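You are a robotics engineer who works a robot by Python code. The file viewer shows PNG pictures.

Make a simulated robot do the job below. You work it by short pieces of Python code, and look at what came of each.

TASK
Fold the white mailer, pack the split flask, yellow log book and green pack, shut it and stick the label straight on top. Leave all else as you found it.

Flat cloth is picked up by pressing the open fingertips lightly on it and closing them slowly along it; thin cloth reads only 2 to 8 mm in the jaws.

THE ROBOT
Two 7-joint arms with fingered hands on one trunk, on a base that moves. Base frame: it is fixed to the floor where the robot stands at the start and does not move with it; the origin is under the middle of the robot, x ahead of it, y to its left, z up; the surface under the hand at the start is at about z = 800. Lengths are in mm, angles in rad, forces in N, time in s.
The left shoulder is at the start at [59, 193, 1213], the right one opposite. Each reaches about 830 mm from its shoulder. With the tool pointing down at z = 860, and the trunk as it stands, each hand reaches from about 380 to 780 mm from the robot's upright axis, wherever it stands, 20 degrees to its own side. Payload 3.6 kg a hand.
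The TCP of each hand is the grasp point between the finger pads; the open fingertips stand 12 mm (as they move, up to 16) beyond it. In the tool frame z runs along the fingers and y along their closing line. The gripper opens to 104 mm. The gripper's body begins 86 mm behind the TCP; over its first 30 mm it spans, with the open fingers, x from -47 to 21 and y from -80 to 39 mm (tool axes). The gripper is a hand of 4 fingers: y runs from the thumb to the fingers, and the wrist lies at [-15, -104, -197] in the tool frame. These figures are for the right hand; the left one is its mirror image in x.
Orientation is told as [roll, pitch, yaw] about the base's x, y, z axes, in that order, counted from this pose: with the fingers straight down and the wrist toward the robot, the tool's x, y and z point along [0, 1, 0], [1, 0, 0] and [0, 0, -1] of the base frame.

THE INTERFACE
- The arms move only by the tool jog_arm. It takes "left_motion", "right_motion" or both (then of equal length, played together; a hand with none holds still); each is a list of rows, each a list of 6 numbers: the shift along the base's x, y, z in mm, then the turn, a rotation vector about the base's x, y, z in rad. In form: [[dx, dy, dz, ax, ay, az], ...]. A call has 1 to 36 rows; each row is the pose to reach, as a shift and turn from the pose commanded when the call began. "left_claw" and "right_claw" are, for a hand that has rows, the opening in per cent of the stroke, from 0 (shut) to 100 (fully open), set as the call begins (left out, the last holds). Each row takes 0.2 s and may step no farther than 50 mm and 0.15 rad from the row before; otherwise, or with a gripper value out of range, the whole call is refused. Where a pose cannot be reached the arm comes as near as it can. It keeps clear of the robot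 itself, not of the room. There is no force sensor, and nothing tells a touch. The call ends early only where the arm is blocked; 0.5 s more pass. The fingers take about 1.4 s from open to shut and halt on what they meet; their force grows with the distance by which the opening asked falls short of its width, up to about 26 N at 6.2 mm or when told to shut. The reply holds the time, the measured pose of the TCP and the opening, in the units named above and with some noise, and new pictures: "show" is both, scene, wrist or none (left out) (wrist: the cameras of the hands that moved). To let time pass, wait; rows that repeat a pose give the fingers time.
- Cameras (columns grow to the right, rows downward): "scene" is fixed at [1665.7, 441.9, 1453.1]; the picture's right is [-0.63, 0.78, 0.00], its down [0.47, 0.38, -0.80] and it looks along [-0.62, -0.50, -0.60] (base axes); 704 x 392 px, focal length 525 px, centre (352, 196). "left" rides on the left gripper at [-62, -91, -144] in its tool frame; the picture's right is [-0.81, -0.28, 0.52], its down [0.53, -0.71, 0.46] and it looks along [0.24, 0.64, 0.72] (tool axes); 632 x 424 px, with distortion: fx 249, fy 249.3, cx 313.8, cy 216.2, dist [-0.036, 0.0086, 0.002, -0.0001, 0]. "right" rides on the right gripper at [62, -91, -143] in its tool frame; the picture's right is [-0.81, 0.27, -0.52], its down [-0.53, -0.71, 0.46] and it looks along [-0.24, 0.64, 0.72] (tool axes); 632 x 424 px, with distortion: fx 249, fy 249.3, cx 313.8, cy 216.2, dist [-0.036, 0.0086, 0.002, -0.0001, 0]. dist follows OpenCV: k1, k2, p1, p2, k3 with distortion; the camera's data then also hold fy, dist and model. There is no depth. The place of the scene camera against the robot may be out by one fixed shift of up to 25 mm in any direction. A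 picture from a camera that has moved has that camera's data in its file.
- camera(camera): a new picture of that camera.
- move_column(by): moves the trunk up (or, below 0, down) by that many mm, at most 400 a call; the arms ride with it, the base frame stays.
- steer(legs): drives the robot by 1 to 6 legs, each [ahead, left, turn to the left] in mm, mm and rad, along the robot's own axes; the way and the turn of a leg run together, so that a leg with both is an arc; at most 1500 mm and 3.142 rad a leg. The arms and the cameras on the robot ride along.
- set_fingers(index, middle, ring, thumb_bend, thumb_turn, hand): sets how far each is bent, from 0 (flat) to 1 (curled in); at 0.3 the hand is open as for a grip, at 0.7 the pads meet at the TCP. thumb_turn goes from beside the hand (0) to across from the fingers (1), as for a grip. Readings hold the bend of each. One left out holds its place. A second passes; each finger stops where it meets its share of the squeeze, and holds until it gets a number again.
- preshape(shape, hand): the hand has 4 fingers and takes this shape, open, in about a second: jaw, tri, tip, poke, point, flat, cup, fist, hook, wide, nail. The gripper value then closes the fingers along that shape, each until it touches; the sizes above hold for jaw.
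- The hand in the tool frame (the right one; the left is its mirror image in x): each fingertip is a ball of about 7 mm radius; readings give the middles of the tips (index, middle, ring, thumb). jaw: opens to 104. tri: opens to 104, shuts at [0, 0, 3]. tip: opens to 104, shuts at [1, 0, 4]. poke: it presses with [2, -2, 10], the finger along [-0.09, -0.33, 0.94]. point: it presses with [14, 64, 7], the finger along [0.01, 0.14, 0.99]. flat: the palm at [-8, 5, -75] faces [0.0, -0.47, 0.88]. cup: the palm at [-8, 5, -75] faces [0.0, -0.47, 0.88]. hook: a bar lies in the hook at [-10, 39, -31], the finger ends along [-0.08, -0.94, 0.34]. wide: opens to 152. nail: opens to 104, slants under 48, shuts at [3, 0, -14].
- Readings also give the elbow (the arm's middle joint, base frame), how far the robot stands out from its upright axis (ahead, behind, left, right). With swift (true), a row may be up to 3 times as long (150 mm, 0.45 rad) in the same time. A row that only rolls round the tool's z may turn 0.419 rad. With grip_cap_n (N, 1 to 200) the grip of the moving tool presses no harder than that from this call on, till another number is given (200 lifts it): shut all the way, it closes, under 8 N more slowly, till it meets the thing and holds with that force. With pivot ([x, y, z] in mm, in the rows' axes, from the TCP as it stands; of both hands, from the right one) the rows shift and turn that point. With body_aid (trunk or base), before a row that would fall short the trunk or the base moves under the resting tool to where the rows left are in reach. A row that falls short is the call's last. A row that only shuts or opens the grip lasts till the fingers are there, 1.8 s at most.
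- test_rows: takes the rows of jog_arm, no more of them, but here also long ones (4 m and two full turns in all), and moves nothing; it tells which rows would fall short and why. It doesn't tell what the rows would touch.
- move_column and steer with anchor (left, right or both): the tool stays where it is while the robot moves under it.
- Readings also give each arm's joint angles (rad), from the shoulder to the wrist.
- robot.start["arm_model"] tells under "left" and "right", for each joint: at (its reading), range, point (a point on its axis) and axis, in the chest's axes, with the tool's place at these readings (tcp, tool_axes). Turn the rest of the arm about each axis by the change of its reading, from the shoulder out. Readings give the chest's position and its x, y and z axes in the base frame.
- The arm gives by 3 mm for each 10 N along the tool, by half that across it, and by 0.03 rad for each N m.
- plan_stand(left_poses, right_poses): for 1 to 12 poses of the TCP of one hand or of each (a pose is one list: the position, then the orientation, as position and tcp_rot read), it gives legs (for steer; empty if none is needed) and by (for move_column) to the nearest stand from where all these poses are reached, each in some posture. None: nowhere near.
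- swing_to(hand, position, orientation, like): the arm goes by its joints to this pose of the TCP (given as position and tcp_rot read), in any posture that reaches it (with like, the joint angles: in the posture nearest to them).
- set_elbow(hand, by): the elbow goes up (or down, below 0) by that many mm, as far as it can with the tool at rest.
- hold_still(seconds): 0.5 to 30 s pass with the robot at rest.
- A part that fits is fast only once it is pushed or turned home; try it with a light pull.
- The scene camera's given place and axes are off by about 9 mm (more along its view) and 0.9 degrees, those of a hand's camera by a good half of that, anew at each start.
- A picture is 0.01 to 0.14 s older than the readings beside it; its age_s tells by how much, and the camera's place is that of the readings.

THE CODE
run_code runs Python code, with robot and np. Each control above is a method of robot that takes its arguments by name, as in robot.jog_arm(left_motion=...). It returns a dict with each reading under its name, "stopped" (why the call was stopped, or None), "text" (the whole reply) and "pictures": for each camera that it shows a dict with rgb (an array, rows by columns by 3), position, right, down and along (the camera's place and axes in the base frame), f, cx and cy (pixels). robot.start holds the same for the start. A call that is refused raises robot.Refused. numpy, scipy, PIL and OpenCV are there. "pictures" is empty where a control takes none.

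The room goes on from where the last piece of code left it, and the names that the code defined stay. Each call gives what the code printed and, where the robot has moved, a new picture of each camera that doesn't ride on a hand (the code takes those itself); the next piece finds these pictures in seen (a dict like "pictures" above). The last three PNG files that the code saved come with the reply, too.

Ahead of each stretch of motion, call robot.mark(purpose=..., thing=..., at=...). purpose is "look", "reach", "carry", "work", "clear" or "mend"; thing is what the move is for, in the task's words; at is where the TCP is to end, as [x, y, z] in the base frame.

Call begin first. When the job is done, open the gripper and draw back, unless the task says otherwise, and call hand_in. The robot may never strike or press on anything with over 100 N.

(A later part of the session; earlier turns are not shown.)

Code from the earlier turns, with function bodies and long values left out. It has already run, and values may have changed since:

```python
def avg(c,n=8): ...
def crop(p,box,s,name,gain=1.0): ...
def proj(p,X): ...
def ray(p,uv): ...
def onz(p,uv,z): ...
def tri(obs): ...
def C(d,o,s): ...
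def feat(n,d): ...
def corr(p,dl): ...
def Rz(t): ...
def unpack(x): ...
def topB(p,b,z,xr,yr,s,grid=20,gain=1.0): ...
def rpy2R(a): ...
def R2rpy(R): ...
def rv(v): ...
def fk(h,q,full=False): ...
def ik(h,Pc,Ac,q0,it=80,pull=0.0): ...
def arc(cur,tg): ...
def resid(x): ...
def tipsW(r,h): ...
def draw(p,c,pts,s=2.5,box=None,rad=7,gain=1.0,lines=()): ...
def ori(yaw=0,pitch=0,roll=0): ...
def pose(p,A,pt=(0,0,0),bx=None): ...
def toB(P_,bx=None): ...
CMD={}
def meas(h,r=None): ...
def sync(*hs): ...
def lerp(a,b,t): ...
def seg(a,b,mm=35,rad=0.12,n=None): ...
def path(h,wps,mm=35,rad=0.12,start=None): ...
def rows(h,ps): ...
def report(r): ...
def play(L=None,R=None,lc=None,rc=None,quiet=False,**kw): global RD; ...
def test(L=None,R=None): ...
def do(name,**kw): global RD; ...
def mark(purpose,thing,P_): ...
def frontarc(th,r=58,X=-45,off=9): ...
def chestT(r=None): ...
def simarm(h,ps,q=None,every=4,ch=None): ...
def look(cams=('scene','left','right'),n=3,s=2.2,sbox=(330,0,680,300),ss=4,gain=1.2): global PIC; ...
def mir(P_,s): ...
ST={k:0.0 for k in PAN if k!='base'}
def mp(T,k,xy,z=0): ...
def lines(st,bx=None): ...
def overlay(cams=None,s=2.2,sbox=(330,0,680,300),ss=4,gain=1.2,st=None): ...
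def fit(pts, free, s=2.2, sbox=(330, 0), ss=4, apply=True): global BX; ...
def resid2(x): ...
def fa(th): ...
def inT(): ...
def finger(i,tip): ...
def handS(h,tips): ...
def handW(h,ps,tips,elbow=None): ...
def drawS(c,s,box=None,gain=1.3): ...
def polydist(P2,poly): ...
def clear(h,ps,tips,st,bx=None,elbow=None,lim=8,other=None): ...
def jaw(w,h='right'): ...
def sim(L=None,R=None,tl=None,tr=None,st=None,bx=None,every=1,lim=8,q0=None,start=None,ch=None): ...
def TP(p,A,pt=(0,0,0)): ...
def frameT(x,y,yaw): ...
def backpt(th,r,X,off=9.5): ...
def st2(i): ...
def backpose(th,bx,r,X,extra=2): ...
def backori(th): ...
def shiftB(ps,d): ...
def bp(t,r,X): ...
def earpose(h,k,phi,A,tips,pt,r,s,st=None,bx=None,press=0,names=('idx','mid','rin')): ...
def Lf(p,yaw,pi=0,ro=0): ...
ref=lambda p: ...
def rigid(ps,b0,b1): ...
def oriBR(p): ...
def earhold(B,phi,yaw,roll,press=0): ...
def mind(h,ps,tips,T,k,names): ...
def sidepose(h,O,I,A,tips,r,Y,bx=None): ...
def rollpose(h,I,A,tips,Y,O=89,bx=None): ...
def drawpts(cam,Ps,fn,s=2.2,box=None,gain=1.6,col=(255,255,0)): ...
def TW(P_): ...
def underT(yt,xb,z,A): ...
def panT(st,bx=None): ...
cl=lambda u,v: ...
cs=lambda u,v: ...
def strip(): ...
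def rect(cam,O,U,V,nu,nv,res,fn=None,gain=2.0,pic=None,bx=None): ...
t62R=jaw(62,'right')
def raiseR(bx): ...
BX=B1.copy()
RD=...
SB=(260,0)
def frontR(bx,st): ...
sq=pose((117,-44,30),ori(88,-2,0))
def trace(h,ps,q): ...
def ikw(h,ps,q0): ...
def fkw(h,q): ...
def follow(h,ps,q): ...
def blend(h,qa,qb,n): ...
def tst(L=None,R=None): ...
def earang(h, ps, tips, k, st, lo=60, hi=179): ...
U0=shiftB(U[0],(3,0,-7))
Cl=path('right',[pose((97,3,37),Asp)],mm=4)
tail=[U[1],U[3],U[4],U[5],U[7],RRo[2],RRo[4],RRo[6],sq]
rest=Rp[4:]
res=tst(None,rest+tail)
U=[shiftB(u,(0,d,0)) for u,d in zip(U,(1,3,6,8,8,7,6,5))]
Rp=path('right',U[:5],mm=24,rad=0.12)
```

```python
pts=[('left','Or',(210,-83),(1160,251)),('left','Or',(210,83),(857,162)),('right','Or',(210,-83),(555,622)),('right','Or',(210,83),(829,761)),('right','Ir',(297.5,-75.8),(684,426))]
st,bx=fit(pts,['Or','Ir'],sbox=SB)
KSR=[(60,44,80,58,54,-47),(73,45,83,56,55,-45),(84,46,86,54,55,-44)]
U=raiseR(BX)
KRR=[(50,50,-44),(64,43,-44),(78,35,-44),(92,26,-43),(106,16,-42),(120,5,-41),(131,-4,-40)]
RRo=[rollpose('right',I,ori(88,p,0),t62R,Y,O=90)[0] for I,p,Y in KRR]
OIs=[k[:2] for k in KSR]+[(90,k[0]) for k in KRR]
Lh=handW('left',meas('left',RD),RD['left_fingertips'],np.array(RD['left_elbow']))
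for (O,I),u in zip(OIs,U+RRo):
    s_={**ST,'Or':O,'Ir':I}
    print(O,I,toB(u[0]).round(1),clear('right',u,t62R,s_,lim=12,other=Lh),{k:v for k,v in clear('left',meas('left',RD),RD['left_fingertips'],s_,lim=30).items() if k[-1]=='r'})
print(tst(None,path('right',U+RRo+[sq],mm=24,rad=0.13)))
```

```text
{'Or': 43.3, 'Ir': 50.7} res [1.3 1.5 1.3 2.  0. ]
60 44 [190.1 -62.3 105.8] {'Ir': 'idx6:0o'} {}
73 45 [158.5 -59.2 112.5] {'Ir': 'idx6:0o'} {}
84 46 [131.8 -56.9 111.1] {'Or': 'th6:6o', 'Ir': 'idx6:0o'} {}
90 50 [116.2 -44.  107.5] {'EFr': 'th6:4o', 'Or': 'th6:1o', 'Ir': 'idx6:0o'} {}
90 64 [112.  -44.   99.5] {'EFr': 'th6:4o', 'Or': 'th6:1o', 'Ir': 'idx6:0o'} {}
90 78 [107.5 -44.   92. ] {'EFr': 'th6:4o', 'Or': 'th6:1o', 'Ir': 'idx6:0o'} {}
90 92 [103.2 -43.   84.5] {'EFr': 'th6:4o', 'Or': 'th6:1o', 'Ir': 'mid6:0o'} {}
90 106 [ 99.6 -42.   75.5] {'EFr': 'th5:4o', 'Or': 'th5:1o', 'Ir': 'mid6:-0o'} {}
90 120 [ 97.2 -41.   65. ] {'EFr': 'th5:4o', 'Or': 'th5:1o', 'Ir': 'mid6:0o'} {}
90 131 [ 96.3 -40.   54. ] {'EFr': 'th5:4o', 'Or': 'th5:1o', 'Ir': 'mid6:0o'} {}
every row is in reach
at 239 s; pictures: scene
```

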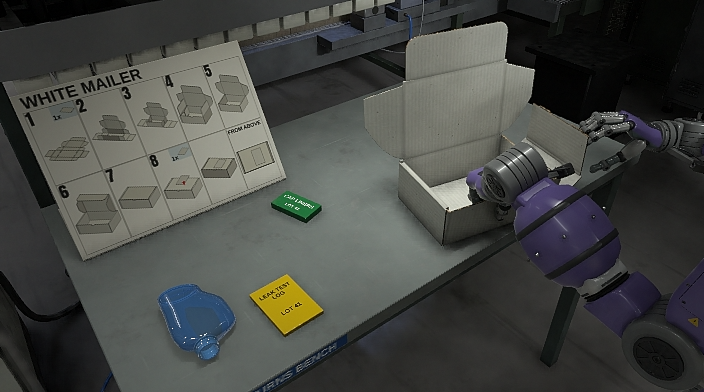

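```python
KSR=[(57,52,80,56,54,-47),(71,54,83,52,54,-45),(83,57,86,48,54,-44)]
U=raiseR(BX)
Rp=path('right',U+RRo[1:3],mm=20,rad=0.11); print(len(Rp),[toB(u[0]).round(0) for u in U])
mark('work','white mailer right side wall',Rp[-1])
play(None,Rp)
ST.update(Or=90,Ir=72)
look(('left','right')); overlay(['left','right'])
```

```text
10 [array([190., -62., 104.]), array([157., -59., 110.]), array([128., -57., 108.])]
left tcp [-11.  -84.8  39.3] err [-1.1 -0.8  7.3] [13.  0.  0.] w 0.0 bend [0.71, 0.71, 0.72, 0.69, 1.0] elbow [ -25. -451.  107.]
   tips [[-3.8, -81.3, 37.5], [-20.7, -80.0, 33.9], [-37.0, -79.6, 34.2], [-9.1, -92.8, 37.2]] q [ 0.46  0.06  0.06  2.04 -2.62  1.46  2.9 ]
right tcp [108.5 -47.5  92. ] err [ 1.  -3.5  0. ] [ 2.  4. -1.] w 62.8 bend [0.46, 0.46, 0.46, 0.46, 1.0] elbow [ 531. -216.  214.]
   tips [[74.3, -52.3, 110.7], [75.8, -35.3, 110.7], [77.3, -18.2, 114.3], [138.1, -48.7, 68.0]] q [ 0.99  0.73 -0.91  1.74 -1.23  0.63  2.02]
t 241.4 stopped None chest [ 195. -463.  422.] {"right joints allow a turn about the tool's z of": [0.175, -4.538]}
at 241 s; pictures: scene, left.png, right.png
```

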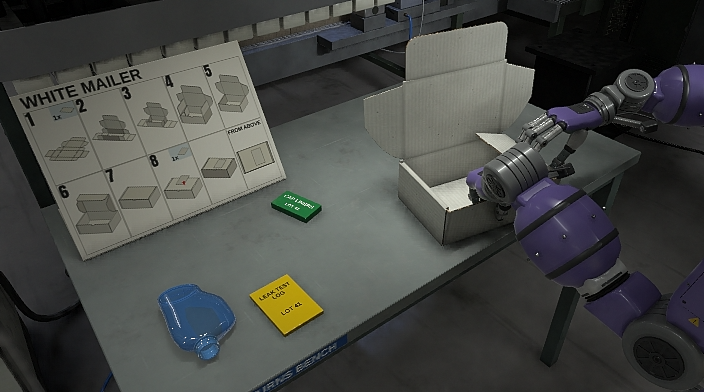

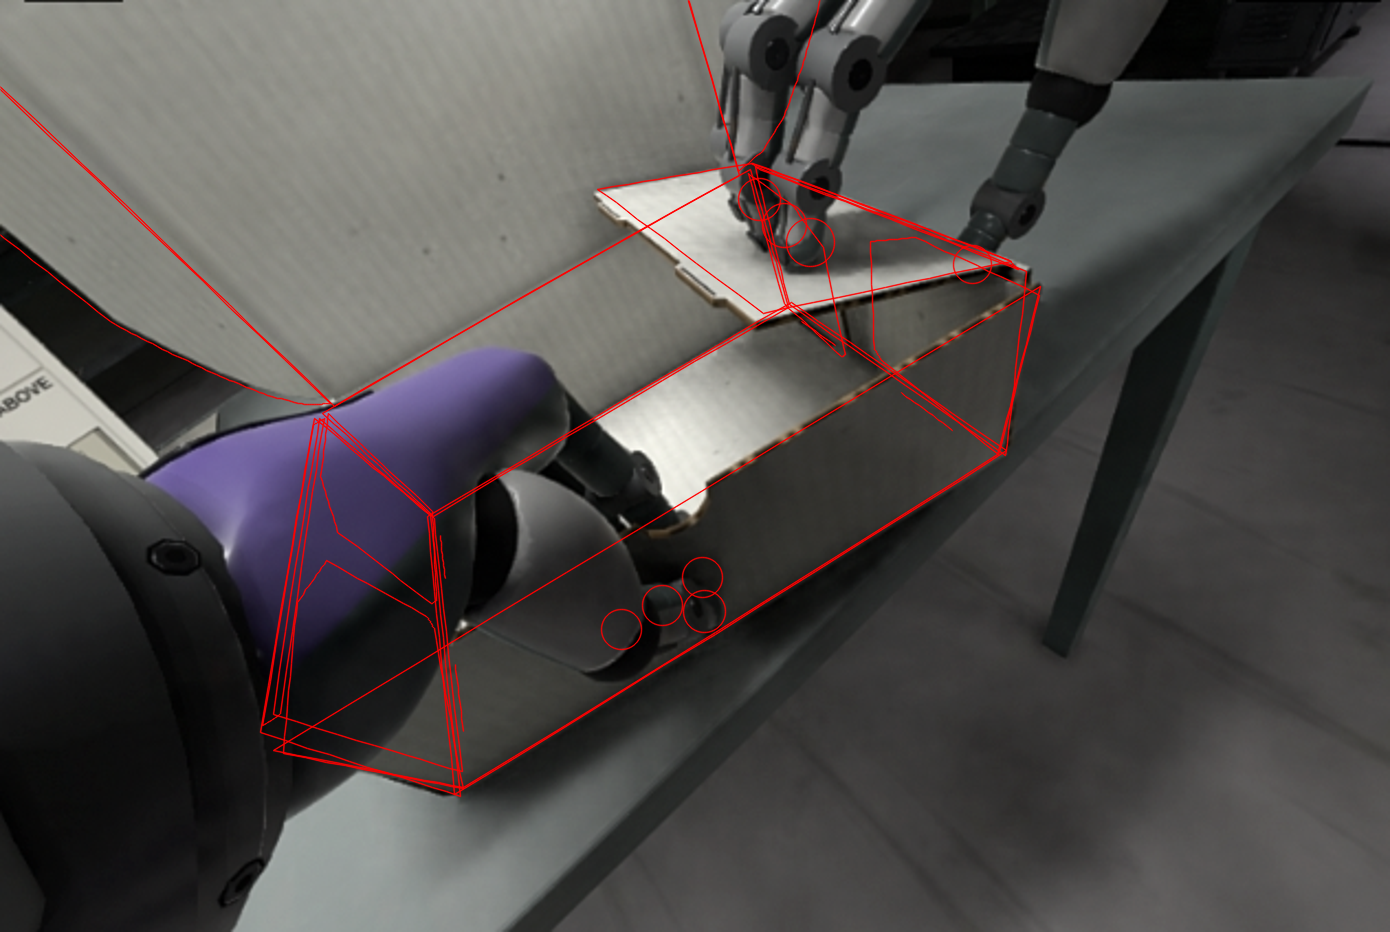

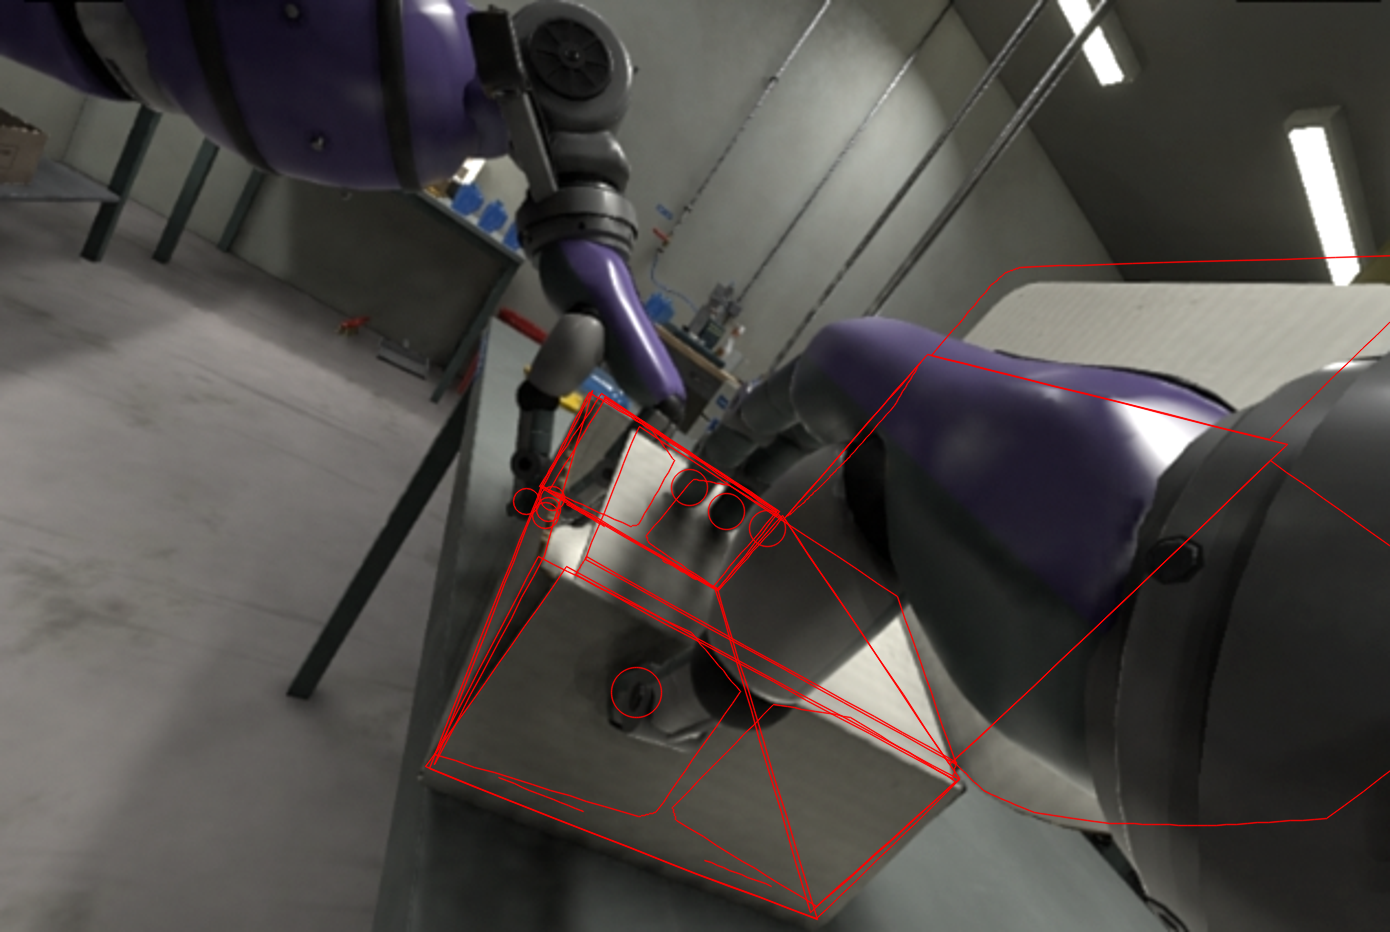

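```python
W=[shiftB(p,(0,2,0)) for p in RRo[3:]]
Rp=path('right',W,mm=12,rad=0.11); res=tst(None,Rp+[pose((113,-38,32),ori(88,-2,0))]); print(len(Rp),res)
if res.startswith('every'):
    mark('work','white mailer right inner wall',Rp[-1])
    play(None,Rp)
    ST.update(Ir=128)
    look(('left','right')); overlay(['left','right'])
```

```text
8 every row is in reach
left tcp [-11.1 -84.6  39.3] err [-1.2 -0.6  7.3] [14.  2.  0.] w 0.0 bend [0.71, 0.71, 0.72, 0.69, 1.0] elbow [ -25. -451.  107.]
   tips [[-2.9, -81.3, 36.5], [-20.8, -79.8, 33.9], [-36.3, -80.0, 33.3], [-9.1, -92.6, 37.2]] q [ 0.46  0.06  0.06  2.04 -2.62  1.45  2.9 ]
right tcp [ 94.2 -38.3  54.4] err [-2.1 -0.3  0.4] [ 2.  2. -1.] w 64.0 bend [0.46, 0.45, 0.46, 0.45, 0.99] elbow [ 454. -136.  271.]
   tips [[55.8, -42.9, 47.5], [56.3, -26.3, 48.8], [56.2, -8.7, 51.4], [134.4, -39.8, 54.6]] q [ 1.43  0.52 -1.3   1.65 -1.89  1.03  2.84]
t 243.5 stopped None chest [ 195. -463.  422.] {"right joints allow a turn about the tool's z of": [0.524, -5.934]}
at 243 s; pictures: scene, left.png, right.png
```

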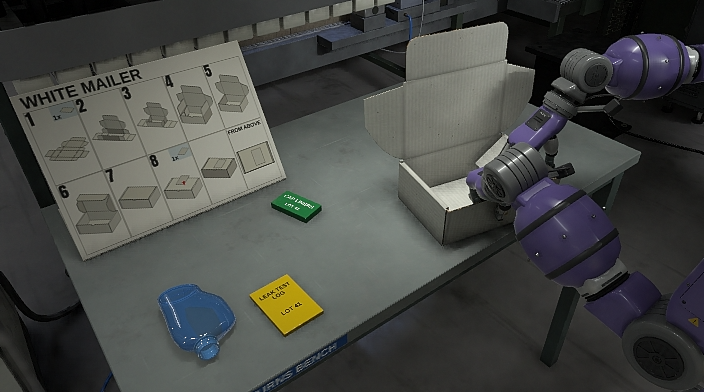

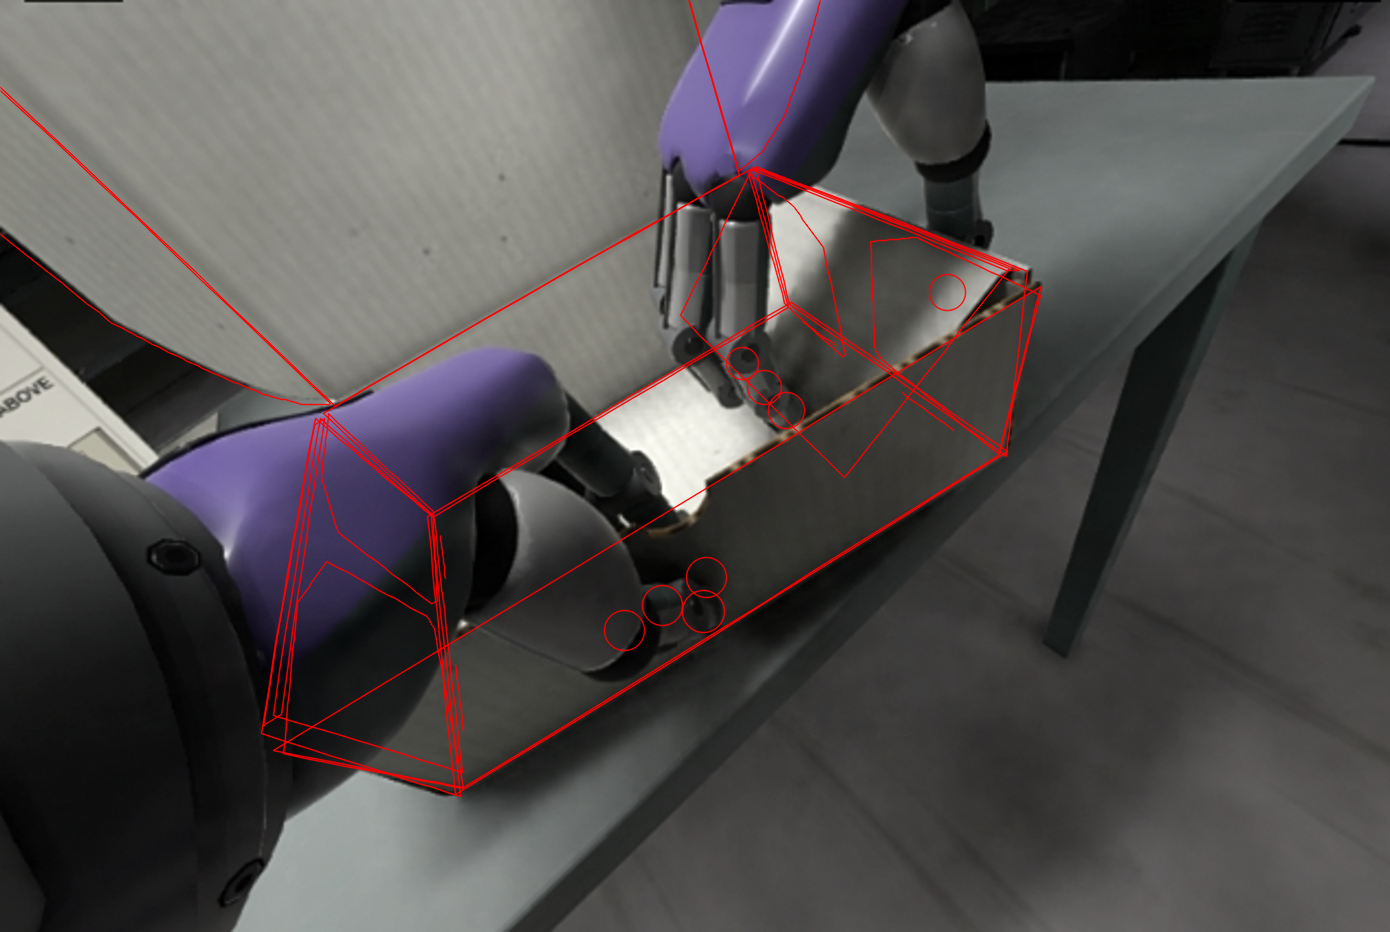

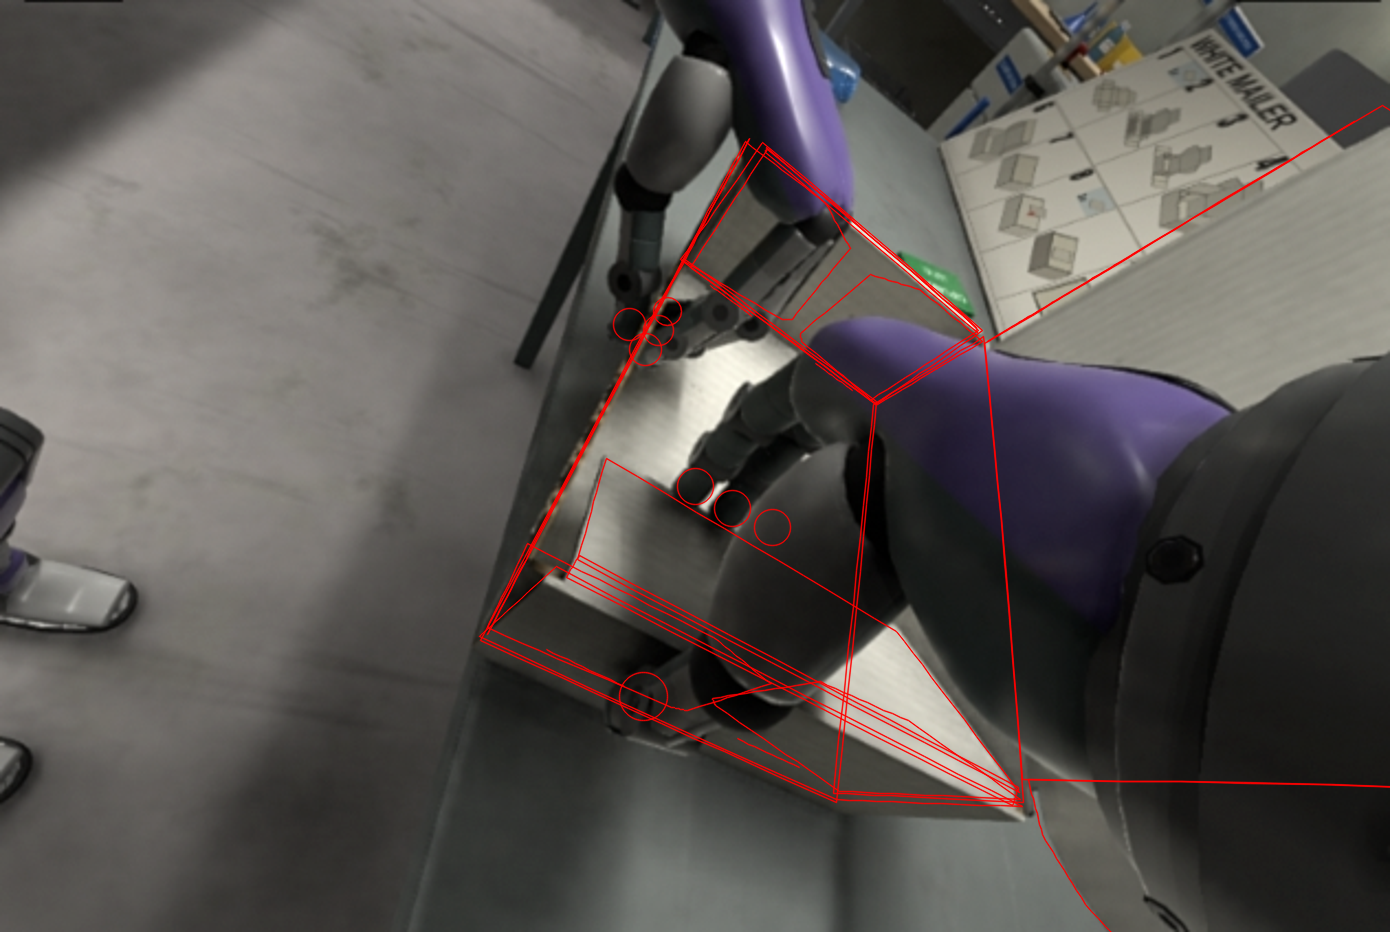

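```python
Rp=[pose((x,-38,z),ori(88,p,0)) for x,z,p in ((100,54,-4),(105,51,-4),(109,45,-3),(113,39,-2),(115,35,-2))]
mark('work','white mailer right inner wall',Rp[-1])
play(None,Rp,rc=0)
ST.update(Ir=168)
look(('left','right')); overlay(['left','right'])
```

```text
left tcp [-11.1 -84.6  39.2] err [-1.2 -0.6  7.2] [13.  0.  0.] w 0.0 bend [0.71, 0.71, 0.72, 0.69, 1.0] elbow [ -25. -451.  107.]
   tips [[-2.9, -81.3, 36.4], [-20.8, -79.8, 33.8], [-36.3, -80.0, 33.1], [-9.1, -92.6, 37.1]] q [ 0.46  0.06  0.06  2.04 -2.62  1.45  2.9 ]
right tcp [114.6 -39.   36.5] err [-0.4 -1.   1.5] [-0. -3.  2.] w 44.0 bend [0.53, 0.52, 0.51, 0.55, 1.0] elbow [ 471. -149.  259.]
   tips [[85.8, -43.2, 31.7], [83.9, -26.2, 31.8], [84.3, -10.4, 35.3], [139.6, -41.4, 34.2]] q [ 1.37  0.57 -1.28  1.66 -1.87  0.96  2.77]
t 245.0 stopped None chest [ 195. -463.  422.] {"right joints allow a turn about the tool's z of": [0.175, -6.109]}
at 247 s; pictures: scene, left.png, right.png
```

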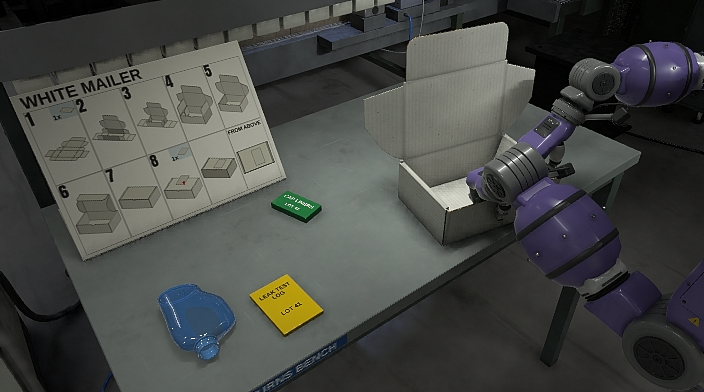

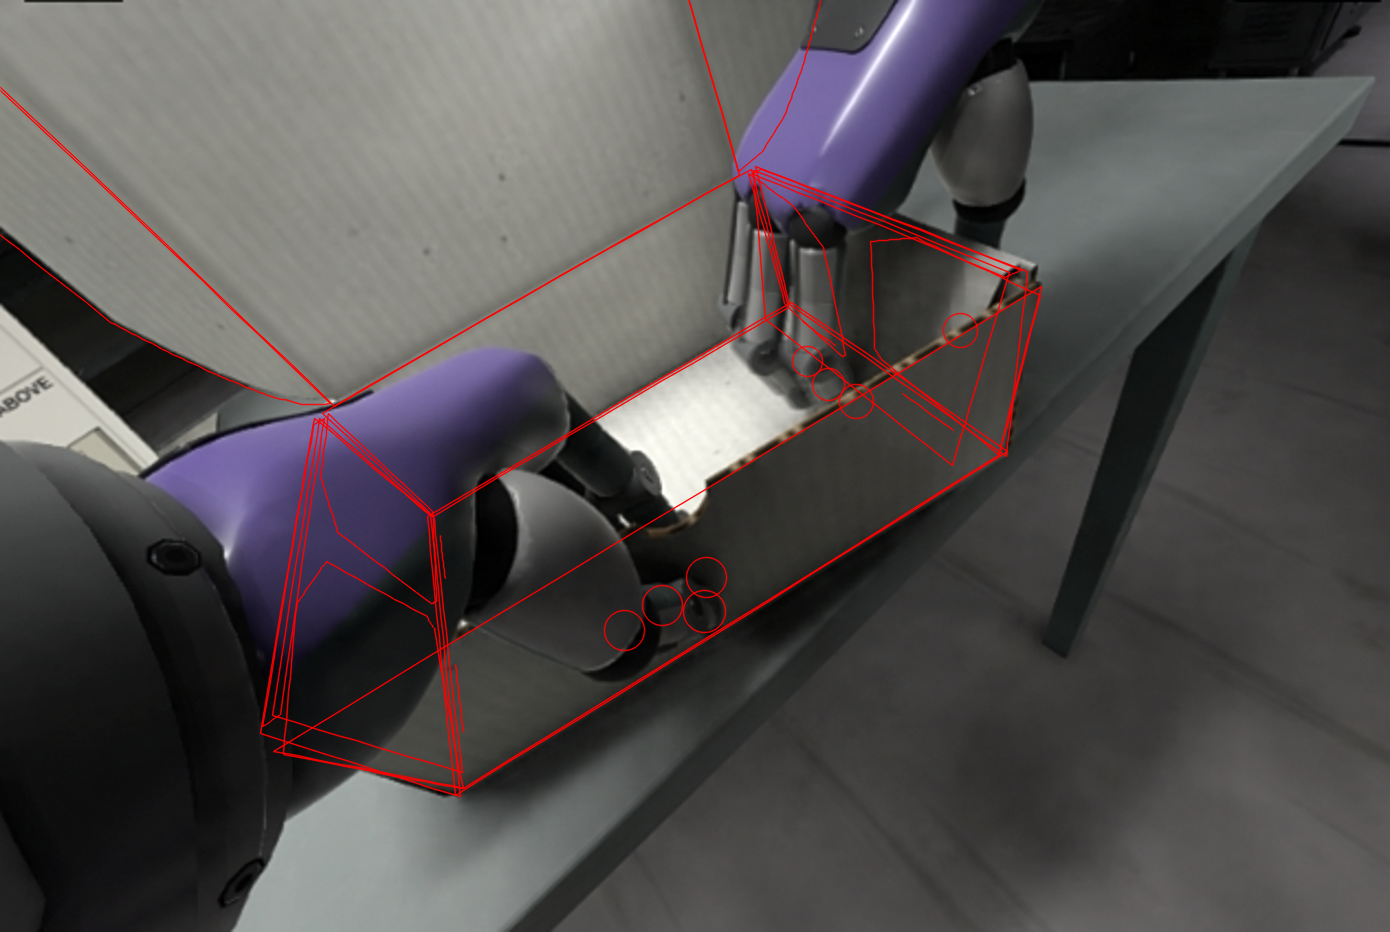

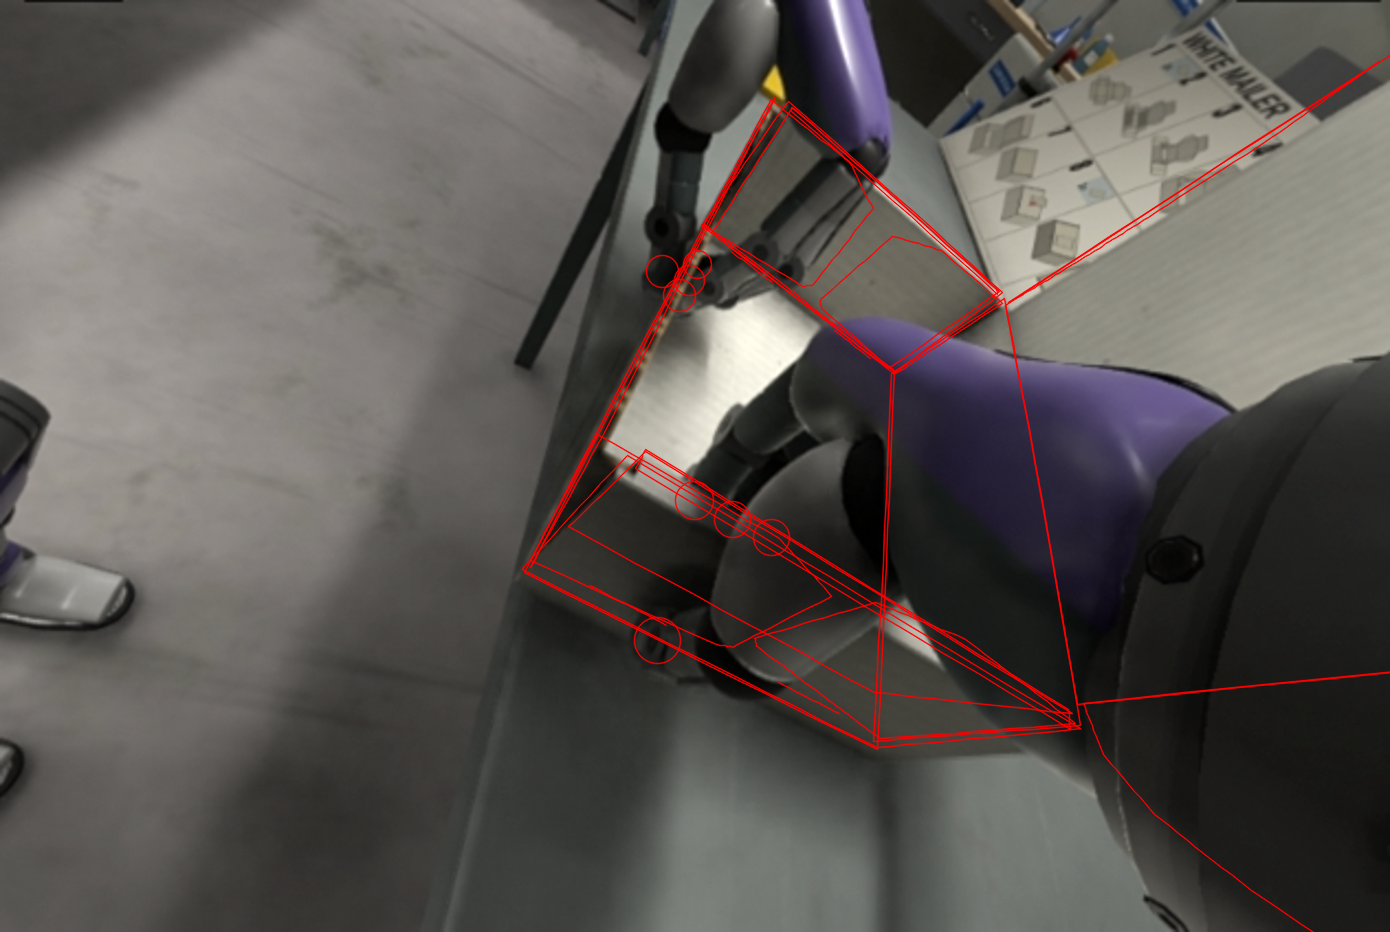

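```python
mark('work','white mailer right inner wall',CMD['right'])
do('set_fingers',index=0.8,middle=0.8,ring=0.8,thumb_bend=0.78,hand='right')
ST.update(Ir=178)
look(('left','right')); overlay(['left','right'])
```

```text
left tcp [-10.1 -84.7  40. ] err [-0.2 -0.8  8. ] [13.  0.  0.] w 0.0 bend [0.71, 0.71, 0.72, 0.69, 1.0] elbow [ -25. -451.  107.]
   tips [[-3.3, -79.9, 37.6], [-19.8, -79.4, 34.5], [-35.3, -80.1, 33.9], [-8.1, -92.8, 37.8]] q [ 0.46  0.06  0.06  2.03 -2.62  1.45  2.9 ]
right tcp [115.4 -40.2  36.3] err [ 0.4 -2.2  1.3] [ 4. -6.  4.] w 11.9 bend [0.72, 0.72, 0.72, 0.69, 1.0] elbow [ 476. -148.  263.]
   tips [[109.4, -48.4, 36.5], [108.5, -29.7, 37.8], [110.2, -13.1, 41.7], [134.2, -40.3, 32.1]] q [ 1.37  0.58 -1.29  1.66 -1.88  0.97  2.77]
t 247.8 stopped None chest [ 196. -463.  422.] {}
at 248 s; pictures: scene, left.png, right.png
```

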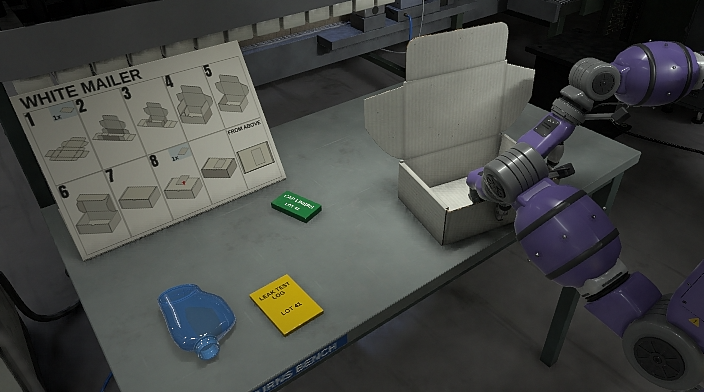

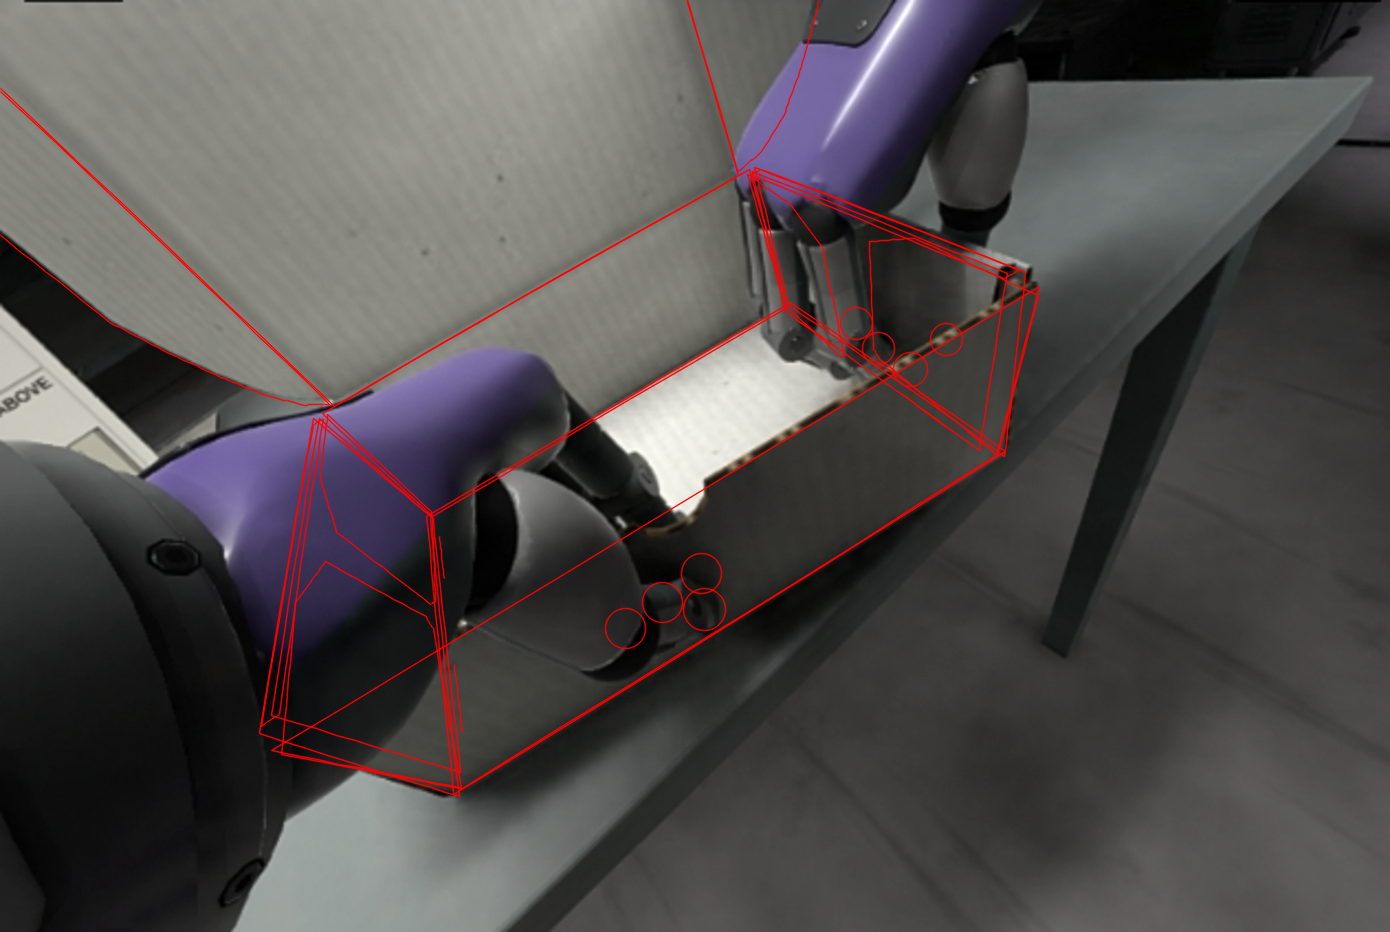

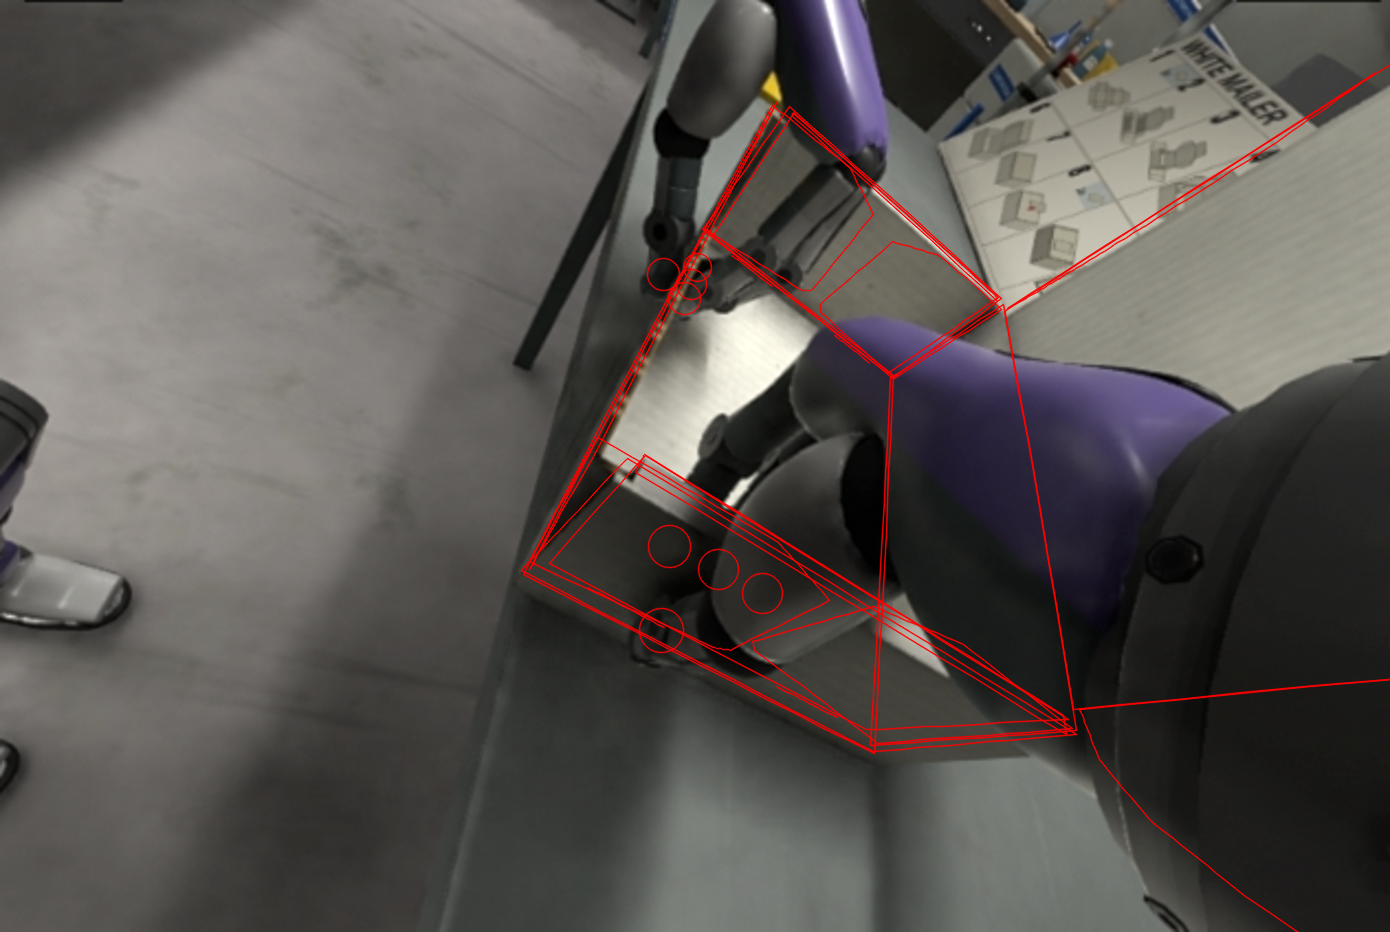

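```python
G=shiftB(CMD['right'],(1,0,-8))
mark('work','white mailer right inner wall',G)
play(None,path('right',[G],mm=4.5))
look(('left','right'),n=4)
crop(PIC['left'],(390,80,500,190),10,'l2.png',1.8); crop(PIC['right'],(230,180,350,290),10,'r2.png',1.6)
```

```text
left tcp [-10.1 -83.2  39.1] err [-0.2  0.8  7.1] [14.  1.  2.] w 0.0 bend [0.71, 0.71, 0.72, 0.69, 1.0] elbow [ -25. -451.  107.]
   tips [[-2.4, -79.6, 36.5], [-17.5, -78.7, 34.4], [-35.3, -78.6, 33.0], [-7.9, -91.4, 37.2]] q [ 0.46  0.06  0.06  2.03 -2.62  1.45  2.9 ]
right tcp [115.5 -38.7  34.4] err [-0.5 -0.7  7.4] [ 8. -0.  3.] w 9.9 bend [0.73, 0.72, 0.73, 0.7, 1.0] elbow [ 477. -147.  257.]
   tips [[111.7, -45.5, 37.1], [111.2, -27.9, 37.7], [112.7, -12.1, 40.9], [135.4, -38.8, 30.3]] q [ 1.36  0.58 -1.28  1.66 -1.88  0.96  2.76]
t 249.2 stopped None chest [ 195. -463.  422.] {"right joints allow a turn about the tool's z of": [0.175, -6.109]}
at 249 s; pictures: scene, right.png, l2.png, r2.png
```

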